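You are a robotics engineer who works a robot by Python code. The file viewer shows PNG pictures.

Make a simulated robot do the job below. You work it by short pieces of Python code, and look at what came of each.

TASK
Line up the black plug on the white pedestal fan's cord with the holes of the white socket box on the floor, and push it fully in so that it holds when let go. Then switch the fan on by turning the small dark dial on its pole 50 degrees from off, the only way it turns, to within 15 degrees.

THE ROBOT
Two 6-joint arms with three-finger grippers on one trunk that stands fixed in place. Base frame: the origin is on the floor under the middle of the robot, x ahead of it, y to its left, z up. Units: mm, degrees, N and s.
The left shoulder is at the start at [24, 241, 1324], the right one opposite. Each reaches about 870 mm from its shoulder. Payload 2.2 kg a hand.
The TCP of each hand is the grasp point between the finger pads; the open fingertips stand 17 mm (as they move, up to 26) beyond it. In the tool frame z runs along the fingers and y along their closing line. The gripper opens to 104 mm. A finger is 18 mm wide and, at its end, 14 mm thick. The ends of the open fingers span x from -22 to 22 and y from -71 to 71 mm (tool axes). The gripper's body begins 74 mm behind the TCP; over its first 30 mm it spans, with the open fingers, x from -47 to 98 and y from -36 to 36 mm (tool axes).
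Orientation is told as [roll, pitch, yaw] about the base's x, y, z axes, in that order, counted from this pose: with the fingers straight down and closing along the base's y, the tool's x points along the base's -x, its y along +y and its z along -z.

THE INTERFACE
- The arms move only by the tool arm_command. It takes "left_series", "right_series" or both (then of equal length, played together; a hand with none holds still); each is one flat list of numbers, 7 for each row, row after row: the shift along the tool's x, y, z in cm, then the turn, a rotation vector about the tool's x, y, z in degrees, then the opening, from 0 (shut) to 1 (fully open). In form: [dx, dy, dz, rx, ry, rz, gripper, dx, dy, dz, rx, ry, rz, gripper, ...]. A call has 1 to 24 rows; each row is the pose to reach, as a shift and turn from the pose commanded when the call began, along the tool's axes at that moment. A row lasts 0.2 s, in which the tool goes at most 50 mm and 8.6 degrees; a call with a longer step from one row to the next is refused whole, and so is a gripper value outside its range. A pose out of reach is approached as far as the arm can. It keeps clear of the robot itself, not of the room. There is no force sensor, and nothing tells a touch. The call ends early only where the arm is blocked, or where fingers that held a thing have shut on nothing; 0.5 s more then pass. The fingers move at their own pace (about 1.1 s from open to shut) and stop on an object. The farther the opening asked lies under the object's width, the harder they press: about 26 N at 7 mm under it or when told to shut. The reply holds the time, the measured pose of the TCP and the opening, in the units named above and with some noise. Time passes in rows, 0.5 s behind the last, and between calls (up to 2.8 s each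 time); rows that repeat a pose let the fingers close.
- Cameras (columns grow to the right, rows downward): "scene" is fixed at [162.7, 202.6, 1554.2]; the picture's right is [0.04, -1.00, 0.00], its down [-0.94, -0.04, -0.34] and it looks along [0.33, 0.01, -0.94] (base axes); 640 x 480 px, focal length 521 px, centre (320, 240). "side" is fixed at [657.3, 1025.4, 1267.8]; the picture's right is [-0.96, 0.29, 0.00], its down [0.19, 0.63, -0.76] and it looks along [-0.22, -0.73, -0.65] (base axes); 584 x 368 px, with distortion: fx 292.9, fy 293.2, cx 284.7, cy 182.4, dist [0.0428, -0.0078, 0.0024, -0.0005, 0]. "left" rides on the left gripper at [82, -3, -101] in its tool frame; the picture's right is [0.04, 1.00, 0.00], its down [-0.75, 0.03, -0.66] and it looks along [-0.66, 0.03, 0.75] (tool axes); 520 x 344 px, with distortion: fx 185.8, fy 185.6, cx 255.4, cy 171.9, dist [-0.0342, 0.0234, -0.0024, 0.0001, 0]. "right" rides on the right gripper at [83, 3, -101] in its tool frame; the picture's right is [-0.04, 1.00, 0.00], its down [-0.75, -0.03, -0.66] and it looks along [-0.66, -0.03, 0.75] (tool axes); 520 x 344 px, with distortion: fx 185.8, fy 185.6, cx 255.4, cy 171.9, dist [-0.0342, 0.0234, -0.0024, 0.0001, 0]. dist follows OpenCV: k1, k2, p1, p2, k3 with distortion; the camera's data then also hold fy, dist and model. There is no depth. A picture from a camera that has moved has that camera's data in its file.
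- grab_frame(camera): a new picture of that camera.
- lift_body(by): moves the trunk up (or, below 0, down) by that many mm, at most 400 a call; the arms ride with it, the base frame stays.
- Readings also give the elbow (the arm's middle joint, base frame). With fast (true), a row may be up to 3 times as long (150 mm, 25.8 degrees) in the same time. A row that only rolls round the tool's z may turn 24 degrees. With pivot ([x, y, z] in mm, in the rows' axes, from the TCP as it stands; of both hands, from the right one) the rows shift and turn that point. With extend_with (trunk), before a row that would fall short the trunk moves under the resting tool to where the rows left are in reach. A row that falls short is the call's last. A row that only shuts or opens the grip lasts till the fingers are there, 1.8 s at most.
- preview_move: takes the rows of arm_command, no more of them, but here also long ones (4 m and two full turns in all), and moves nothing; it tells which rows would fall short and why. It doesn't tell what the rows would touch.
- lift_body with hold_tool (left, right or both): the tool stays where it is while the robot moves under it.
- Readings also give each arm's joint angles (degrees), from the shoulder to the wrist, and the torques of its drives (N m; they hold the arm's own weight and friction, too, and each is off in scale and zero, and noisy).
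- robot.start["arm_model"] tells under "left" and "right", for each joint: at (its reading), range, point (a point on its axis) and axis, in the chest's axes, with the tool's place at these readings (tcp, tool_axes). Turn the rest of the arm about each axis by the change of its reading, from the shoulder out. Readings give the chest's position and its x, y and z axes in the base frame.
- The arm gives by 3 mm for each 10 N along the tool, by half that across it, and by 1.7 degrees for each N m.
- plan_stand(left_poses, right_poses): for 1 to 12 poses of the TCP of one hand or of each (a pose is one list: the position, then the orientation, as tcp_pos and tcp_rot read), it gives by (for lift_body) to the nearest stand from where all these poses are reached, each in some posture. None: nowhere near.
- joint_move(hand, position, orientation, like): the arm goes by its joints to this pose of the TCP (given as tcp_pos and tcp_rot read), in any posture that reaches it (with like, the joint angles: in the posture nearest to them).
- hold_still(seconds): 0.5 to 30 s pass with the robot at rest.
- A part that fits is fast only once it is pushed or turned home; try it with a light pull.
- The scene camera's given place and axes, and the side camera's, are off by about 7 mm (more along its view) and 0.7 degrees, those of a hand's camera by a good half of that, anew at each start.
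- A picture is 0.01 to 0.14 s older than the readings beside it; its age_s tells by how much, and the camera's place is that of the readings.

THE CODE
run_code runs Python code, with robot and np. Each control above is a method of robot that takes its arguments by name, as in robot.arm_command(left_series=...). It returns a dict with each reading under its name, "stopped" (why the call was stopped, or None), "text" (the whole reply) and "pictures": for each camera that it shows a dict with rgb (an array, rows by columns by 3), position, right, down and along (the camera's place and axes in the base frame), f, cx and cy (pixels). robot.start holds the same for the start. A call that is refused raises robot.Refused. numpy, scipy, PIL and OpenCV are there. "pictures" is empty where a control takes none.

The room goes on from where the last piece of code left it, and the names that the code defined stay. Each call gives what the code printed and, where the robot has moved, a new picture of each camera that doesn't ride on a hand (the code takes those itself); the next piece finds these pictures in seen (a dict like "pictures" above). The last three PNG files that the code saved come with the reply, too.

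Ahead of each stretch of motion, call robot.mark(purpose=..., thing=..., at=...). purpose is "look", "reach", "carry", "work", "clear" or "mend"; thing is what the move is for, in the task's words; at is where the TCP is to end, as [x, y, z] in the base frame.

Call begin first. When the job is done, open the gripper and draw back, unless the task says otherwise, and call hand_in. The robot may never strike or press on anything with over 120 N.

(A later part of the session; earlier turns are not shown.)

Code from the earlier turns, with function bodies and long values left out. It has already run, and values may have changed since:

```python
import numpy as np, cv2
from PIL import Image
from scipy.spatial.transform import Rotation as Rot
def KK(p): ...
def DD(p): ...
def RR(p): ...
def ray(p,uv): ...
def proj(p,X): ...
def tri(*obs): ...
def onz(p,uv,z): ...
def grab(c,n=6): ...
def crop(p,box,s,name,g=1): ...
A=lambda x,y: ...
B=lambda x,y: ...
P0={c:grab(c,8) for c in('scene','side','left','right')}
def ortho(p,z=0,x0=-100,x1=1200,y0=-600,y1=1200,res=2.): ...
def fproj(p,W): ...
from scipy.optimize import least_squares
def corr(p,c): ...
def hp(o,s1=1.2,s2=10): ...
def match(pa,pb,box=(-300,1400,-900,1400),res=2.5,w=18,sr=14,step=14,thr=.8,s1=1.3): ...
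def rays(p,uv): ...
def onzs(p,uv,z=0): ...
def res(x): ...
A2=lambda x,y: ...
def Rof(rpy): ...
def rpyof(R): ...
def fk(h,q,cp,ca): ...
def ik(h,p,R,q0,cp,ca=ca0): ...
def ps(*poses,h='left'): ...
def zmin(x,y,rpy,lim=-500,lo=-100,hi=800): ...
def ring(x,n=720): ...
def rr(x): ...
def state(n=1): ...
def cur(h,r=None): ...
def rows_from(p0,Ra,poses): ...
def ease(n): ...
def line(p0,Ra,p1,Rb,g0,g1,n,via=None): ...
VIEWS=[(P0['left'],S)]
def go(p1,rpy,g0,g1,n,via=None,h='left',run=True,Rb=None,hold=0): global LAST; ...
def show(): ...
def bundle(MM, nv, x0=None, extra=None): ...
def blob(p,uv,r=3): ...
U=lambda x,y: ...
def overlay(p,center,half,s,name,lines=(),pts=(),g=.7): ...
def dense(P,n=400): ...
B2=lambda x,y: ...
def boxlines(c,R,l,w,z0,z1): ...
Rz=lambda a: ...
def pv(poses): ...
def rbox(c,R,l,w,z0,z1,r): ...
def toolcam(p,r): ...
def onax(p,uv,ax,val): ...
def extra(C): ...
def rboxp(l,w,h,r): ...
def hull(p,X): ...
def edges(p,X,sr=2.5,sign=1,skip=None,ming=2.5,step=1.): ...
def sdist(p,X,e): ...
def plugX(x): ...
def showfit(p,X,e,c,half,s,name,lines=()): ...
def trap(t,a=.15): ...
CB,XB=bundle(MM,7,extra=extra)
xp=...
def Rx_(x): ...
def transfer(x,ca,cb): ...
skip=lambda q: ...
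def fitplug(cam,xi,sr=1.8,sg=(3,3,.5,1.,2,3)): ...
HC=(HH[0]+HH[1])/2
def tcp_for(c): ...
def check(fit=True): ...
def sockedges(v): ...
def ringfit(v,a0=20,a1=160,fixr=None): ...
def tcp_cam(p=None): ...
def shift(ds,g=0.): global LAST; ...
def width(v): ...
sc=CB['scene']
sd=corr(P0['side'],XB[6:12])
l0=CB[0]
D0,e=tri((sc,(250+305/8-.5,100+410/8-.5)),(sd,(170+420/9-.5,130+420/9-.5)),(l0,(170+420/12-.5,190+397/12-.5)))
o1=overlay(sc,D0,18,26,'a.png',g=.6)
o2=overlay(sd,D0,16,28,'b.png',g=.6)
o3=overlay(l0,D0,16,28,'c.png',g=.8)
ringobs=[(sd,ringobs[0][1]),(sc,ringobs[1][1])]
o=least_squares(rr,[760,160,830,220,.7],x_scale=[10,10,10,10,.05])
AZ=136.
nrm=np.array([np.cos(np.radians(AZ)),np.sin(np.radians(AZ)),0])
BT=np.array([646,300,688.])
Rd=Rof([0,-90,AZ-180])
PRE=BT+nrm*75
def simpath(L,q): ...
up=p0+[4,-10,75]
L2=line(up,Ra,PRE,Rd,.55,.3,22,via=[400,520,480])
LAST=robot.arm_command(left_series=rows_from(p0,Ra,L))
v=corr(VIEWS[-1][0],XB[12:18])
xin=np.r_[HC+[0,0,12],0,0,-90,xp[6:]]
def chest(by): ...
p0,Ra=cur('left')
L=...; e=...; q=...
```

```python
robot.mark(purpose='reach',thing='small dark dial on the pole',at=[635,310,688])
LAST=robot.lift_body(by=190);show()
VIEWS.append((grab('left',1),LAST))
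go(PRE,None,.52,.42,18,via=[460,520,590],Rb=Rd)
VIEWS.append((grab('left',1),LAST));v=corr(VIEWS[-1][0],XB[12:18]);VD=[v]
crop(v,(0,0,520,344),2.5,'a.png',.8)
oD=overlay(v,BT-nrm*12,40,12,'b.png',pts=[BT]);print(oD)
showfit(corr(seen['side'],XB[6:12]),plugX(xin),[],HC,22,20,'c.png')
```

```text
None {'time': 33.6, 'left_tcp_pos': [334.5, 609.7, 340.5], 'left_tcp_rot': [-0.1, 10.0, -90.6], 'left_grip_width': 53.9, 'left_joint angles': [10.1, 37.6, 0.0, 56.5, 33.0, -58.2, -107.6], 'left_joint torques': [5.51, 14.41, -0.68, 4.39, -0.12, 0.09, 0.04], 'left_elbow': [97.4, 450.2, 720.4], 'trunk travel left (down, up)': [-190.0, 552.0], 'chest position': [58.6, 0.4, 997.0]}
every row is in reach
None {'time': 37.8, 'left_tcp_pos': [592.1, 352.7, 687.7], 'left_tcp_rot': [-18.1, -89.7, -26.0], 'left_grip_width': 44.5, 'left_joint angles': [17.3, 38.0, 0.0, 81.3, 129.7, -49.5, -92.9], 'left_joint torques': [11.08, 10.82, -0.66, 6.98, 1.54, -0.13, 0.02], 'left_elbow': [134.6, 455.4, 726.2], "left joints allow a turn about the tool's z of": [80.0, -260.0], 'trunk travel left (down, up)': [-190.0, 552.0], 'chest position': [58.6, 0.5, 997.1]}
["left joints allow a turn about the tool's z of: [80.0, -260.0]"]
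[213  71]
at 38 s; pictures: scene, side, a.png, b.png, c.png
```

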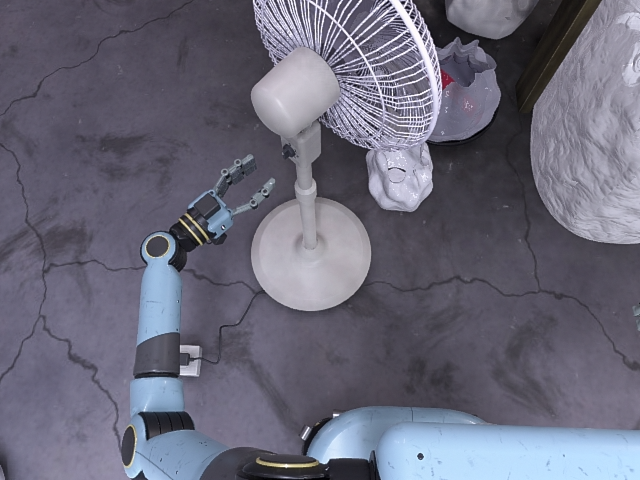

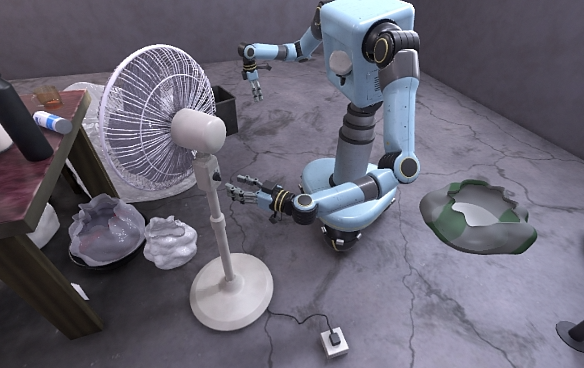

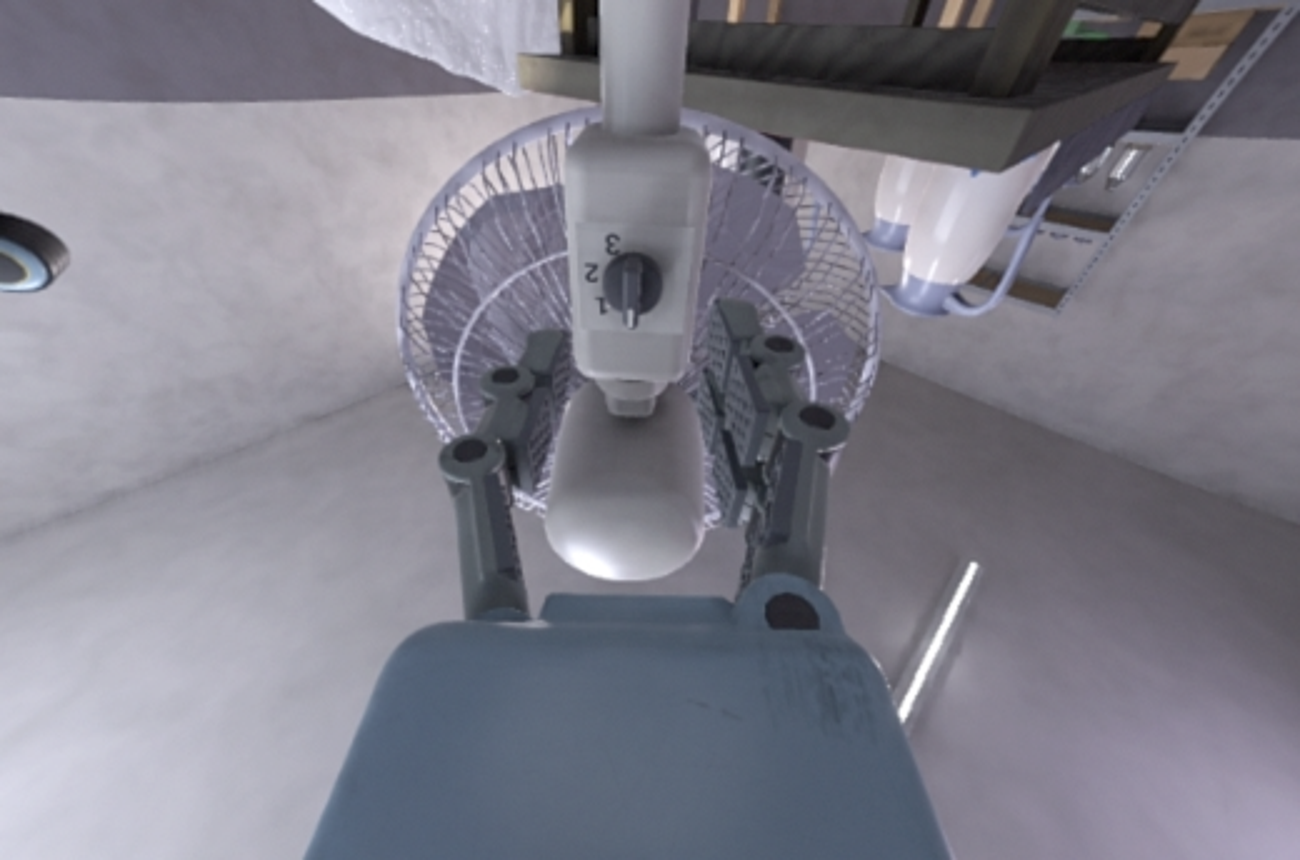

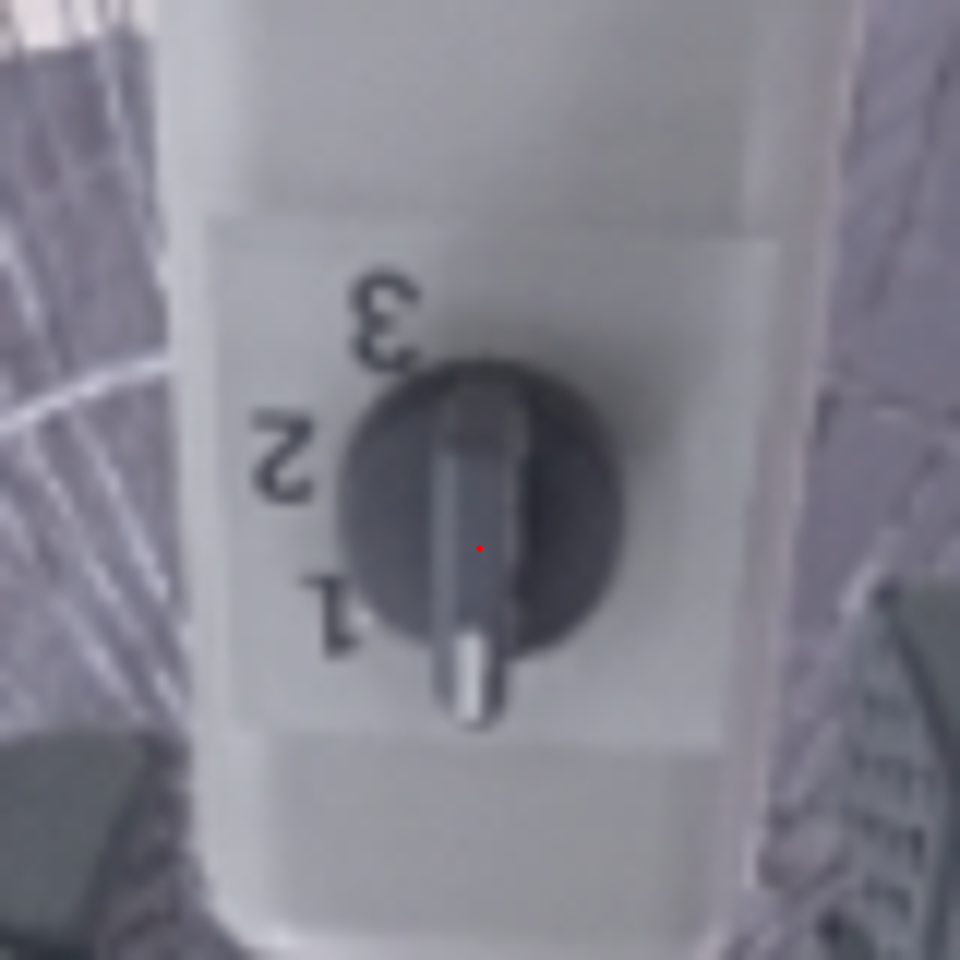

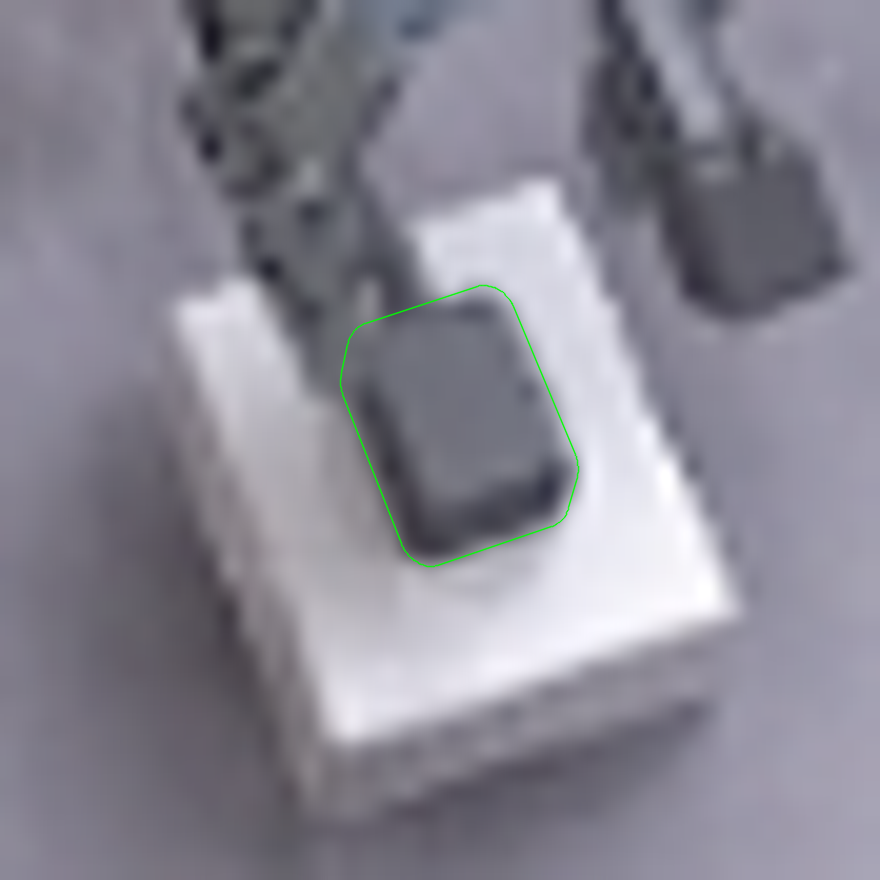

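```python
cu=lambda x,y:(213+x/12-.5,71+y/12-.5);su=lambda x,y:(269+x/26-.5,133+y/26-.5);lu=lambda x,y:(189+x/28-.5,206+y/28-.5)
rgt=np.cross([0,0,1.],nrm)
loc=lambda X:np.array([(X-BT)@nrm,(X-BT)@rgt,X[2]-BT[2]])
for n,ob in dict(mark=[(v,cu(470,678)),(sc,su(362,540)),(l0,lu(516,485))],one=[(v,cu(338,615)),(sc,su(683,465)),(l0,lu(272,550))],two=[(v,cu(283,458)),(sc,su(712,615)),(l0,lu(272,385))],three=[(v,cu(385,320)),(l0,lu(378,305))],barlow=[(v,cu(482,455)),(sc,su(400,665)),(l0,lu(548,320))]).items():
    X,e=tri(*ob);print(n,X,loc(X),e,loc(tri(ob[0],ob[-1])[0]))
def dial(c,az,ang=0,r=14,bh=13,dh=8,bw=7.5,bl=27):
    n=np.array([np.cos(np.radians(az)),np.sin(np.radians(az)),0]);u=np.cross([0,0,1.],n);z=np.array([0,0,1.])
    a=np.radians(ang);z,u=z*np.cos(a)+u*np.sin(a),u*np.cos(a)-z*np.sin(a)
    t=np.linspace(0,2*np.pi,50);Rm=np.array([z,u,n]).T
    return [c-n*d+r*(np.outer(np.cos(t),u)+np.outer(np.sin(t),z)) for d in(bh,bh+dh)]+boxlines(c,Rm,bl,bw,-bh,0)
Ls=dial(BT+[0,0,0],136)
ims=[]
for cam,h,s in((v,24,14),(sc,16,21),(l0,12,28),(sd,12,28)):
    overlay(cam,BT-nrm*10,h,s,'a.png',Ls);ims.append(np.array(Image.open('a.png')))
Image.fromarray(np.vstack([np.hstack(ims[:2]),np.hstack(ims[2:])])).save('a.png')
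# face heading: pole and cage centre seen from the hand
def onpl(p,uv,d):
    o,r=ray(p,uv);return loc(o+r*((BT+nrm*d-o)@nrm)/(r@nrm))
f=lambda x,y:(x/2.5-.5,y/2.5-.5)
print('plate',[onpl(v,cu(*u),-21) for u in((207,217),(780,240),(728,752),(240,730))])
print('pole',onpl(v,f(601,90),-46),onpl(v,f(683,90),-46),'cage',onpl(v,f(396,310),-152),onpl(v,f(883,325),-152))
```

```text
mark [643.63 300.93 698.13] [ 2.35  0.98 10.13] [1.2, 1.6, 1.4] [ 4.37  0.9  10.04]
one [648.56 277.73 702.4 ] [-17.31  14.24  14.4 ] [1.0, 1.4, 1.0] [-15.79  13.92  14.41]
two [644.6  275.38 686.64] [-16.09  18.68  -1.36] [0.5, 0.6, 0.8] [-15.02  18.77  -1.42]
three [649.66 282.92 673.21] [-14.5    9.74 -14.79] [0.8, 0.8] [-14.5    9.74 -14.79]
barlow [644.87 300.01 678.14] [ 0.81  0.78 -9.86] [1.3, 1.7, 1.2] [ 2.69  0.49 -9.76]
plate [array([-21.  ,  25.15, -20.54]), array([-21.  , -25.9 , -20.59]), array([-21.  , -26.4 ,  30.85]), array([-21.  ,  24.32,  30.38])]
pole [-46.    15.38 -64.97] [-46.   -17.88 -66.25] cage [-152.    188.09   91.36] [-152.   -202.14   88.44]
at 38 s; pictures: a.png
```

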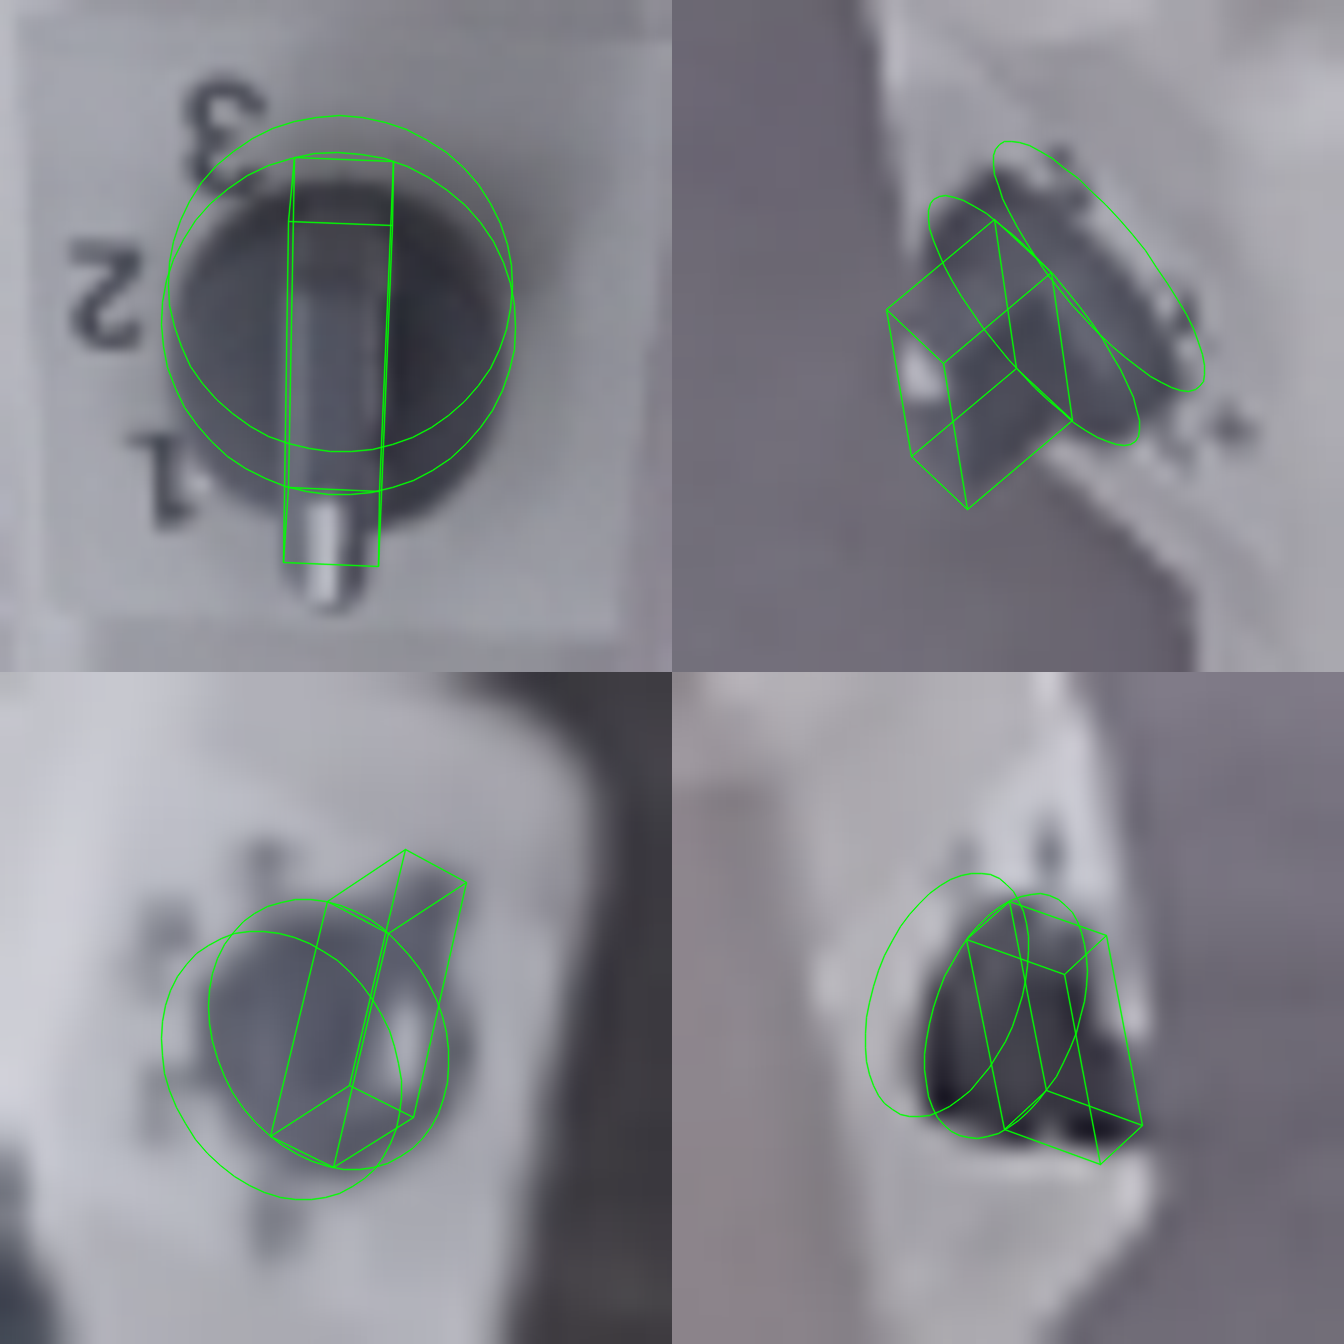

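```python
BT=BT+nrm*3+rgt*.6+[0,0,2.3];AZ=138.4;nrm=np.array([np.cos(np.radians(AZ)),np.sin(np.radians(AZ)),0]);rgt=np.cross([0,0,1.],nrm)
Rd=Rof([0,-90,AZ-180]);GD=BT+nrm*16.5;print(BT,GD)
pa,Ra=cur('left');pb,Rb=tcp_cam();print(pa,pb)
p0=.3*pa+.7*pb
L=line(p0,Rb,GD,Rd,.42,.2,6)
LAST=robot.arm_command(left_series=rows_from(p0,Rb,L));show();print(tcp_cam()[0])
VIEWS.append((grab('left',1),LAST));v=corr(VIEWS[-1][0],XB[12:18]);VD.append(v)
oD=overlay(v,BT,55,9,'a.png',dial(BT,AZ,r=13.3,bh=12,dh=6.5,bl=25));print(oD)
overlay(v,BT,55,9,'b.png')
s1=corr(grab('scene',1),XB[:6]);overlay(s1,BT,35,14,'c.png')
```

```text
[643.43 301.65 690.3 ] [631.09 312.61 690.3 ]
[592.1 352.7 687.7] [593.32 353.07 687.18]
None {'time': 39.5, 'left_tcp_pos': [630.9, 310.8, 689.9], 'left_tcp_rot': [-95.6, -89.9, 53.7], 'left_grip_width': 20.4, 'left_joint angles': [22.5, 30.1, 0.0, 81.3, 117.7, -46.2, -87.0], 'left_joint torques': [11.95, 9.4, -0.88, 7.7, 1.37, 0.12, 0.04], 'left_elbow': [156.1, 415.7, 706.9], "left joints allow a turn about the tool's z of": [80.0, -260.0], 'trunk travel left (down, up)': [-190.0, 552.0], 'chest position': [58.6, 0.4, 997.1]}
["left joints allow a turn about the tool's z of: [80.0, -260.0]"]
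[632.14 311.37 689.95]
[198  92]
at 40 s; pictures: scene, side, a.png, b.png, c.png
```

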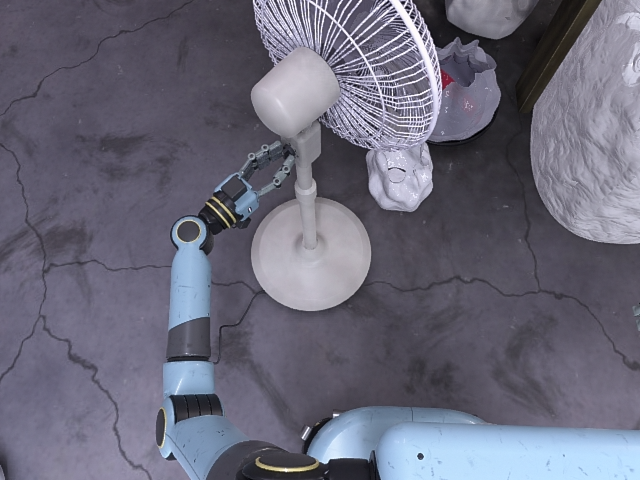

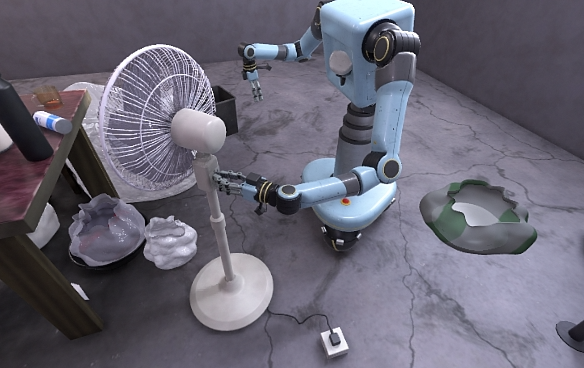

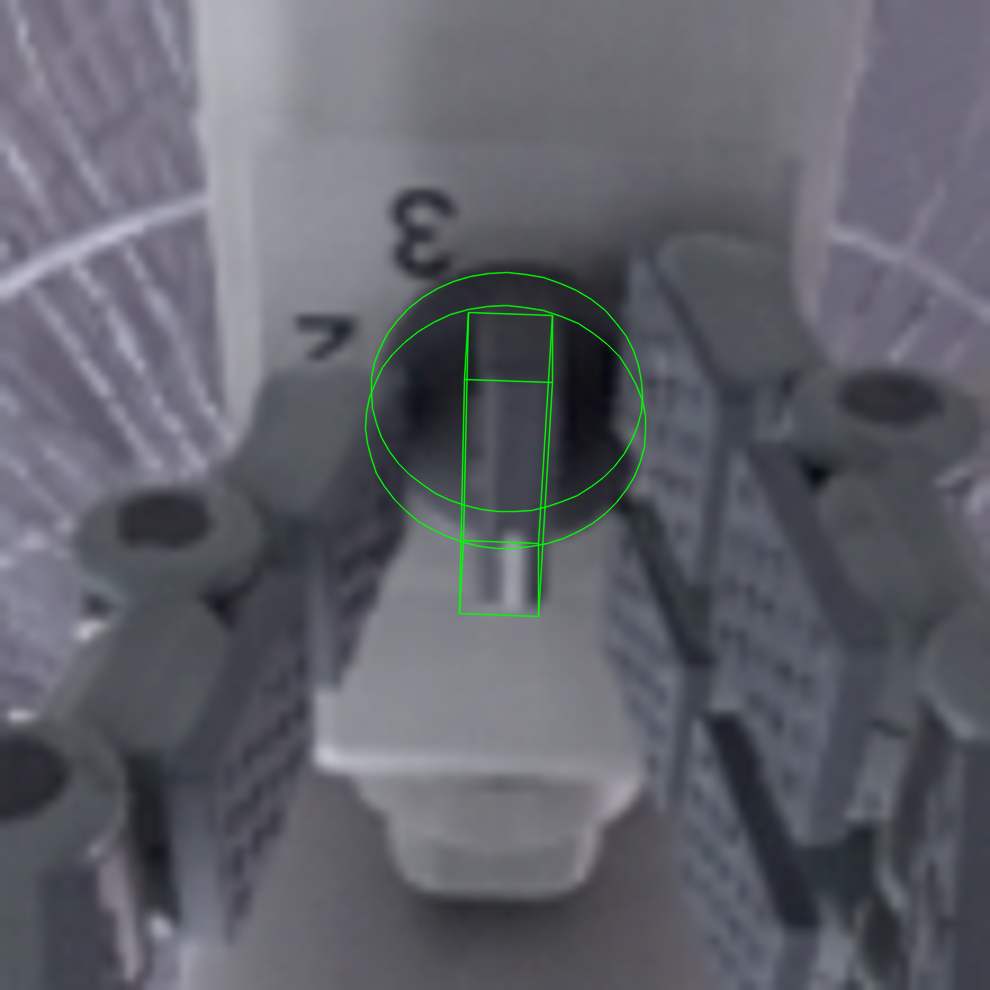

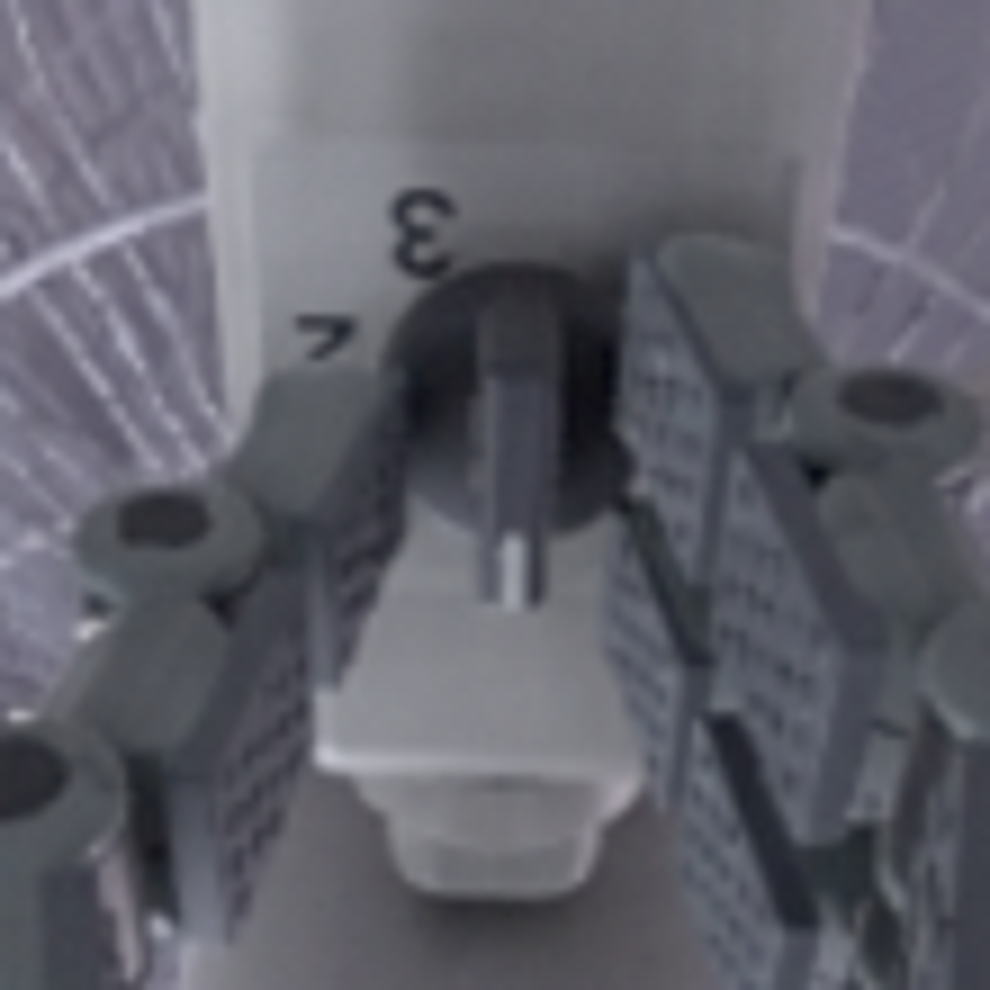

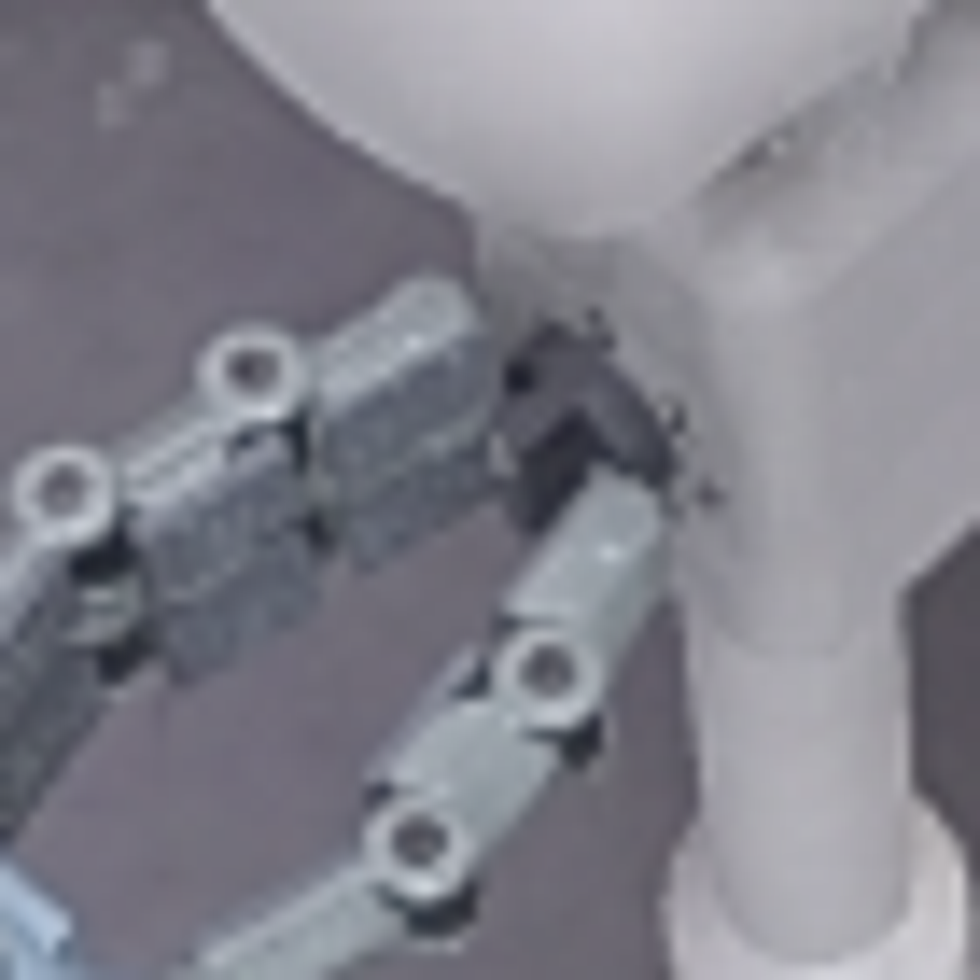

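```python
c2=lambda x,y:(198+x/9-.5,92+y/9-.5)
pb,Rb=tcp_cam()
for n,a,b in(('mark',(470,678),(513,573)),('three',(385,320),(424,232)),('barlow',(482,455),(520,373))):
    X,e=tri((VD[0],cu(*a)),(VD[1],c2(*b)));print(n,Rb.T@(X-pb),e)
robot.mark(purpose='work',thing='small dark dial on the pole',at=[633,310,690])
d=[0.03,0.04,0.2]
s=d+[0,0,0,.14]+d+[0,0,0,0.]
for a in(3,9,17,25,33,41,47,51): s+=d+[0,0,a,0.]
LAST=robot.arm_command(left_series=s);show()
pc_,Rc=tcp_cam();print(Rb.T@(pc_-pb),np.degrees(Rot.from_matrix(Rb.T@Rc).as_rotvec()))
VIEWS.append((grab('left',1),LAST));v=corr(VIEWS[-1][0],XB[12:18]);VD.append(v)
overlay(v,BT,55,9,'a.png',dial(BT,AZ,ang=50,r=13.3,bh=12,dh=6.5,bl=25))
crop(v,(0,0,520,344),2.5,'b.png',.8)
```

```text
mark [-10.22   0.89  17.61] [0.6, 0.6]
three [15.48 -8.4  35.26] [0.6, 0.6]
barlow [ 9.13  1.03 21.26] [0.4, 0.4]
None {'time': 42.2, 'left_tcp_pos': [632.4, 309.4, 690.1], 'left_tcp_rot': [90.4, -39.1, -131.9], 'left_grip_width': 7.8, 'left_joint angles': [22.6, 29.8, 0.0, 81.1, 117.8, -46.1, -138.3], 'left_joint torques': [12.23, 8.95, -0.82, 7.74, 1.3, 0.41, -0.02], 'left_elbow': [155.6, 409.2, 707.0], "left joints allow a turn about the tool's z of": [30.0, -310.0], 'trunk travel left (down, up)': [-190.0, 552.0], 'chest position': [58.5, 0.4, 997.1]}
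["left joints allow a turn about the tool's z of: [30.0, -310.0]"]
[ 0.31 -1.45  2.15] [-0.25 -0.32 50.93]
at 42 s; pictures: scene, side, a.png, b.png
```

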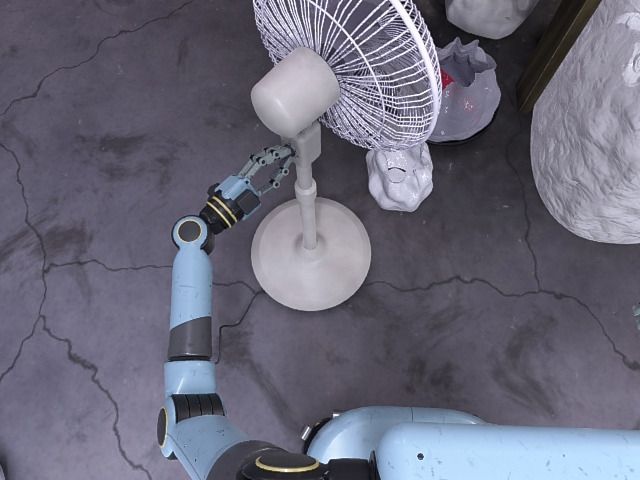

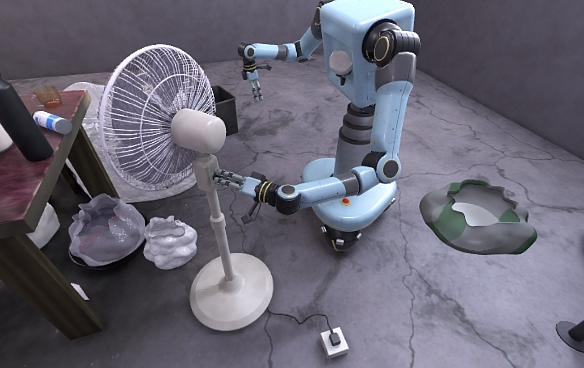

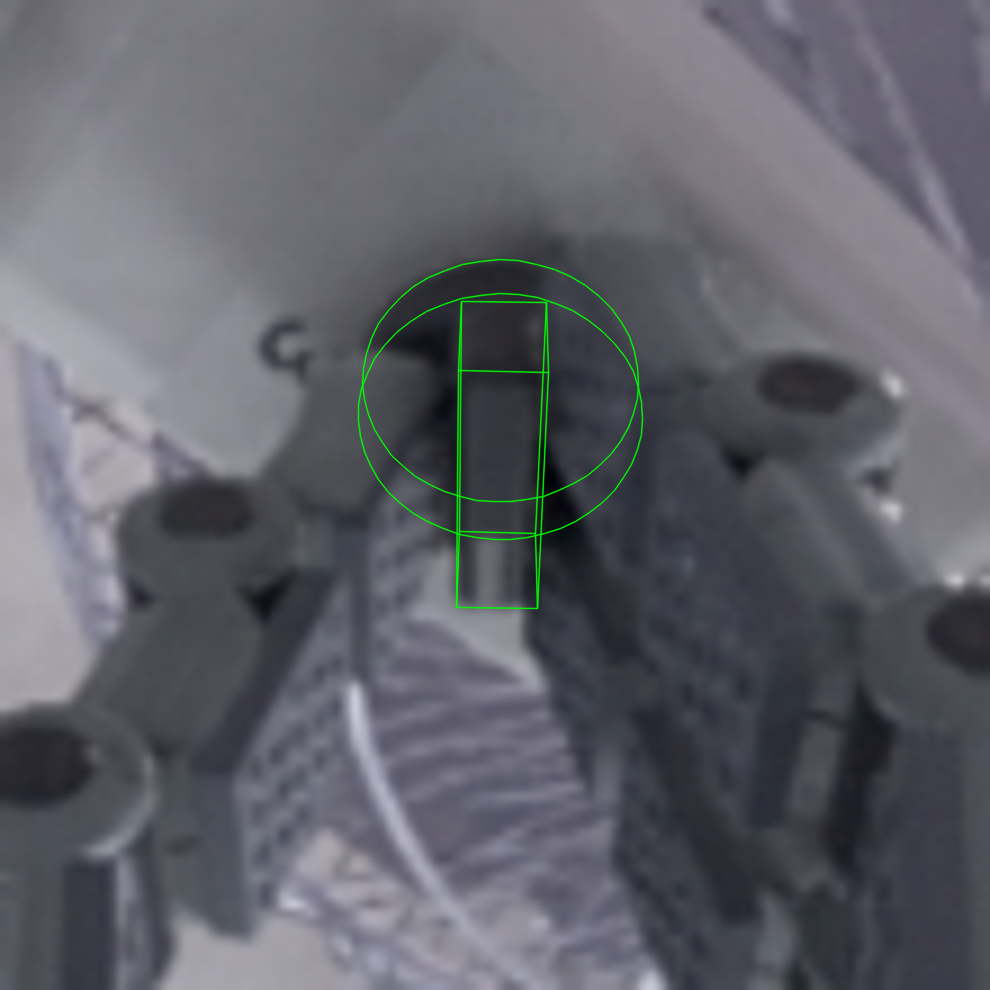

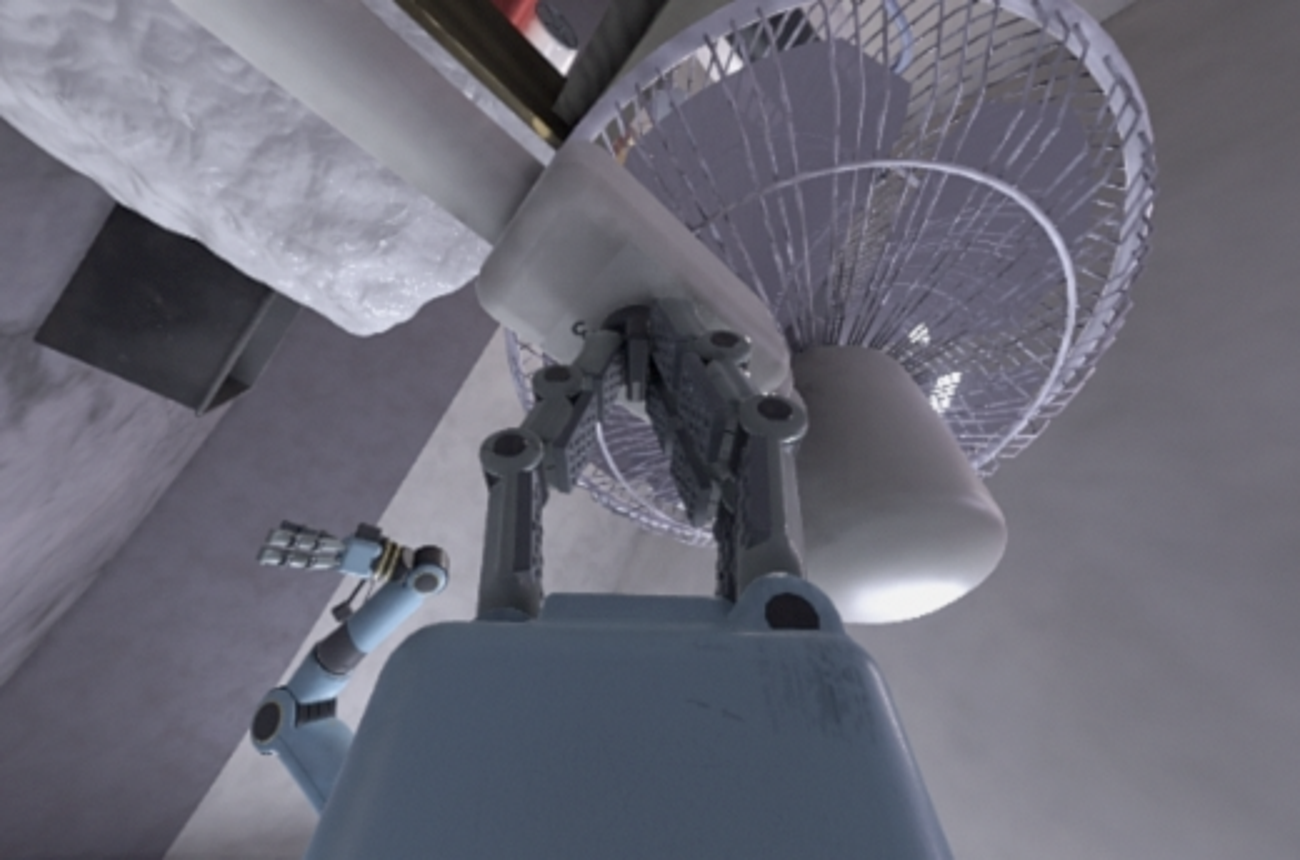

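```python
sA=grab('side',1)
end=BT+nrm*135
robot.mark(purpose='clear',thing='small dark dial on the pole',at=[float(t) for t in end.round()])
s=[0,0,0,0,0,0,.22]
for e in ease(7): s+=[0,0,float(-12*e),0,0,0,float(.22+.78*e)]
t=robot.preview_move(left_series=s)['text'];print(t)
if t.startswith('every'):
    LAST=robot.arm_command(left_series=s);show()
    v=corr(grab('left',1),XB[12:18]);VD.append(v)
    def face(p,d=0,h=36,res=.1):
        a=np.arange(-h,h,res);U_,V_=np.meshgrid(a,-a)
        W=BT+nrm*d+U_.reshape(-1,1)*rgt+V_.reshape(-1,1)*np.array([0,0,1.])
        m=fproj(p,W)[0].reshape(len(a),len(a),2).astype(np.float32)
        return np.clip(255*(np.clip(cv2.remap(np.asarray(p['rgb'],np.float32),m[...,0],m[...,1],cv2.INTER_CUBIC),0,255)/200)**.8,0,255).astype(np.uint8)
    f0,f1=face(VD[0]),face(v).copy()
    for a in(35,50,65): cv2.line(f1,(360,360),(int(360+300*np.sin(np.radians(a))),int(360-300*np.cos(np.radians(a)))),(0,255,0),1,cv2.LINE_AA)
    Image.fromarray(np.hstack([f0,f1])).save('a.png')
    sB=grab('side',1)
    Image.fromarray(np.hstack([np.array(crop(p,(90,35,240,200),3.2,'b.png')) for p in(P0['side'],sA,sB)])).save('b.png')
    showfit(corr(sB,XB[6:12]),plugX(xin),[],HC,22,20,'c.png')
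    s2=grab('scene',1)
    print('fan base shift px',cv2.phaseCorrelate(P0['scene']['rgb'].mean(-1)[250:320,290:385],s2['rgb'].mean(-1)[250:320,290:385]))
```

```text
every row is in reach
None {'time': 46.5, 'left_tcp_pos': [541.8, 389.9, 689.7], 'left_tcp_rot': [89.7, -39.2, -131.7], 'left_grip_width': 103.9, 'left_joint angles': [4.8, 48.5, 0.0, 87.6, 148.6, -44.5, -154.6], 'left_joint torques': [8.35, 12.91, -0.87, 5.9, 1.19, -0.35, 0.04], 'left_elbow': [71.8, 497.4, 765.4], "left joints allow a turn about the tool's z of": [10.0, -320.0], 'trunk travel left (down, up)': [-190.0, 552.0], 'chest position': [58.6, 0.5, 997.1]}
["left joints allow a turn about the tool's z of: [10.0, -320.0]"]
fan base shift px ((-0.0027542322771338945, 0.019229218554386307), 0.9883184793460954)
at 48 s; pictures: scene, side, a.png, b.png, c.png
```

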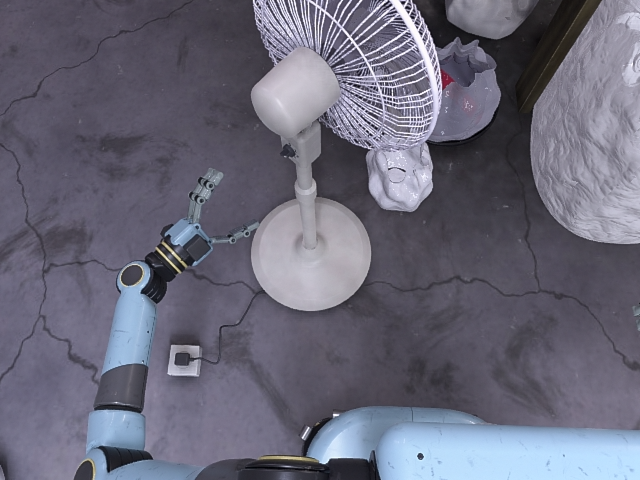

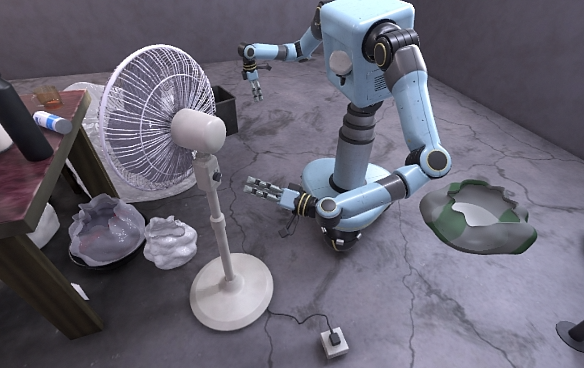

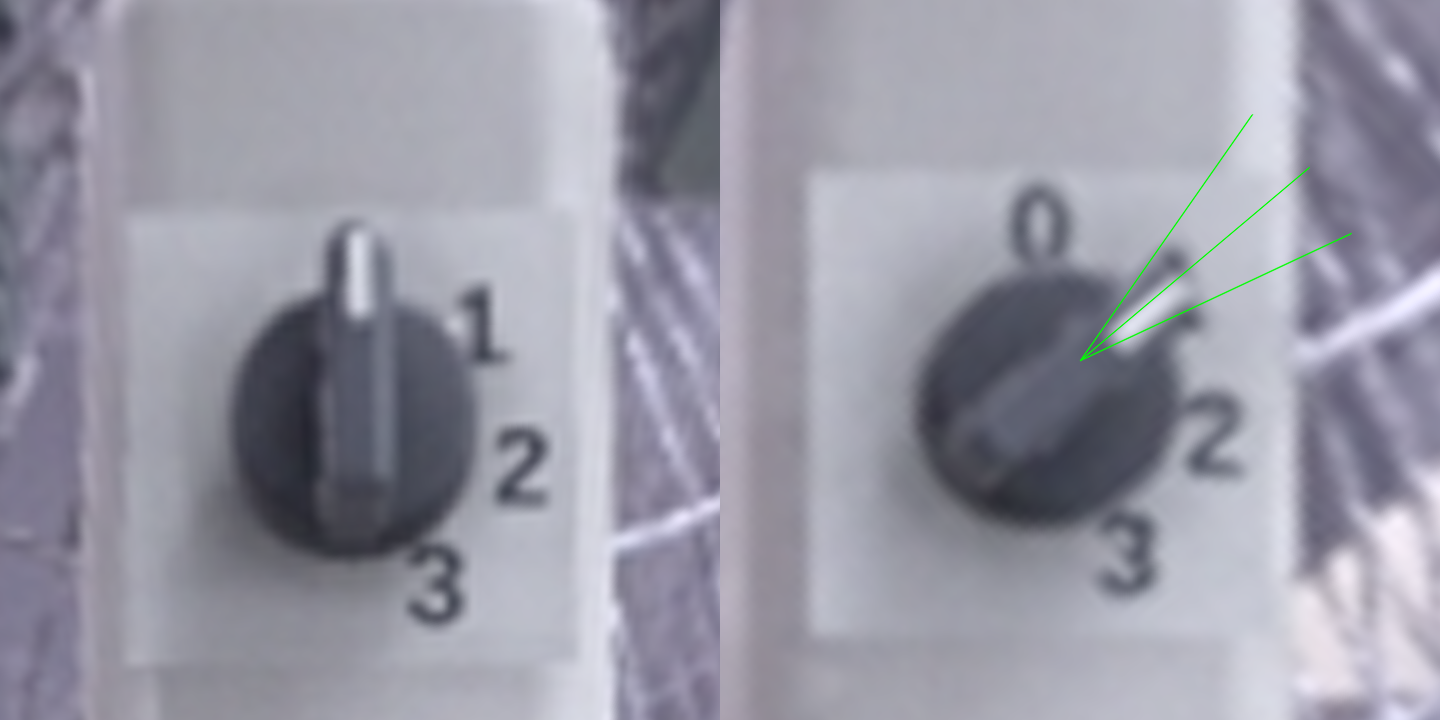

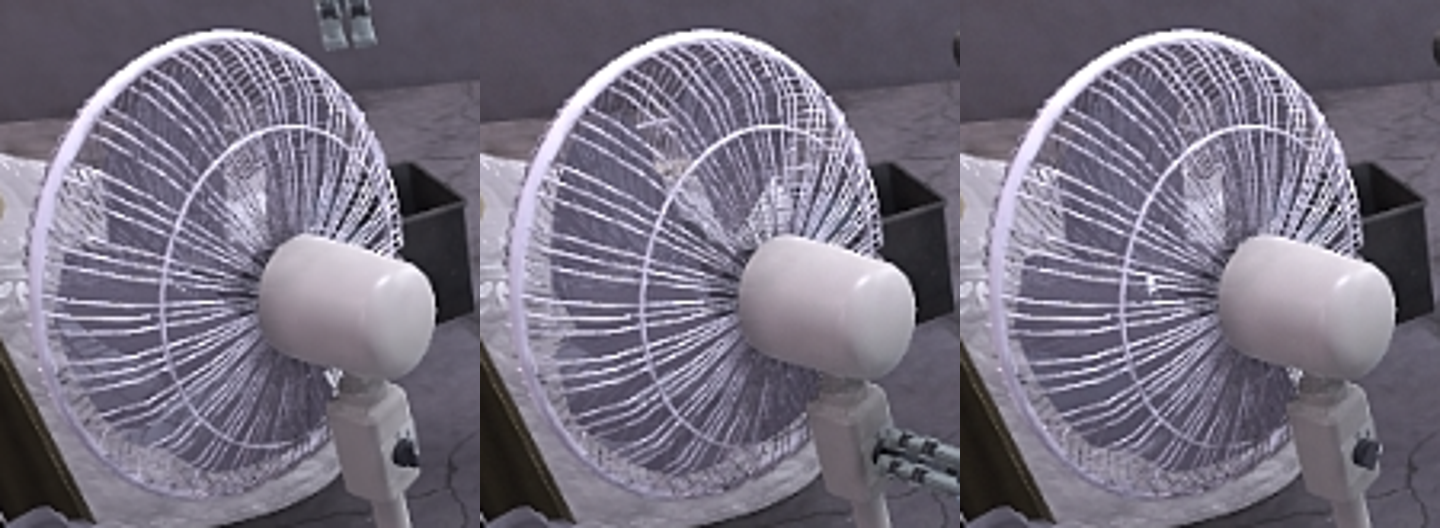

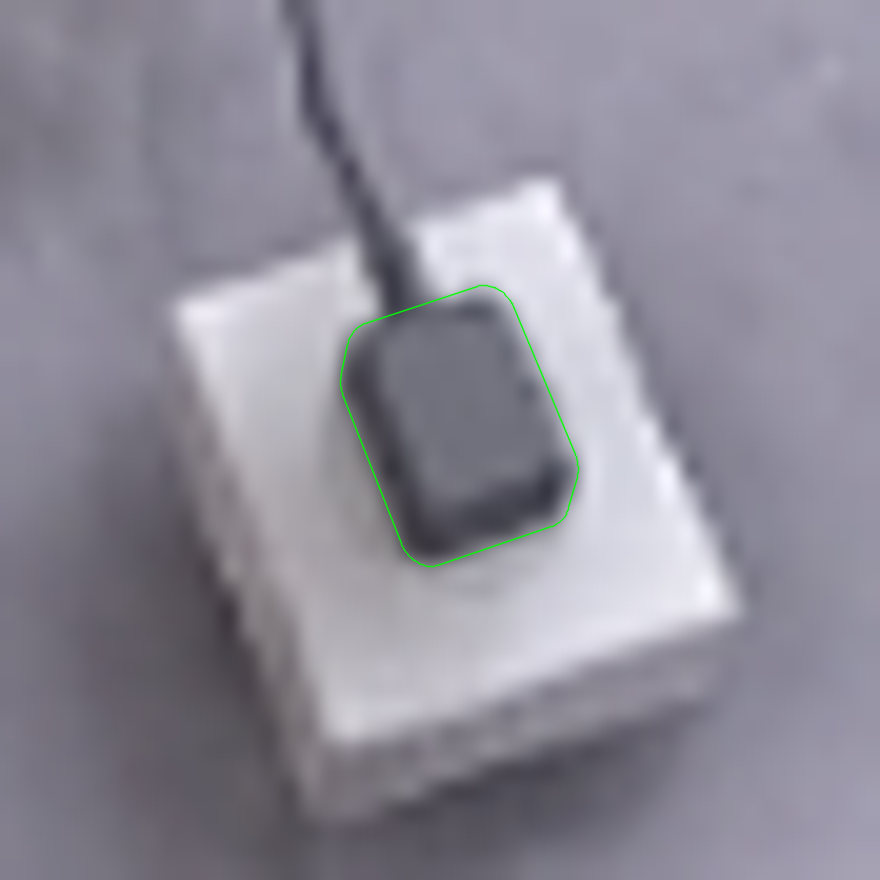

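Request:
hand_in()

```text
Handed in.
```

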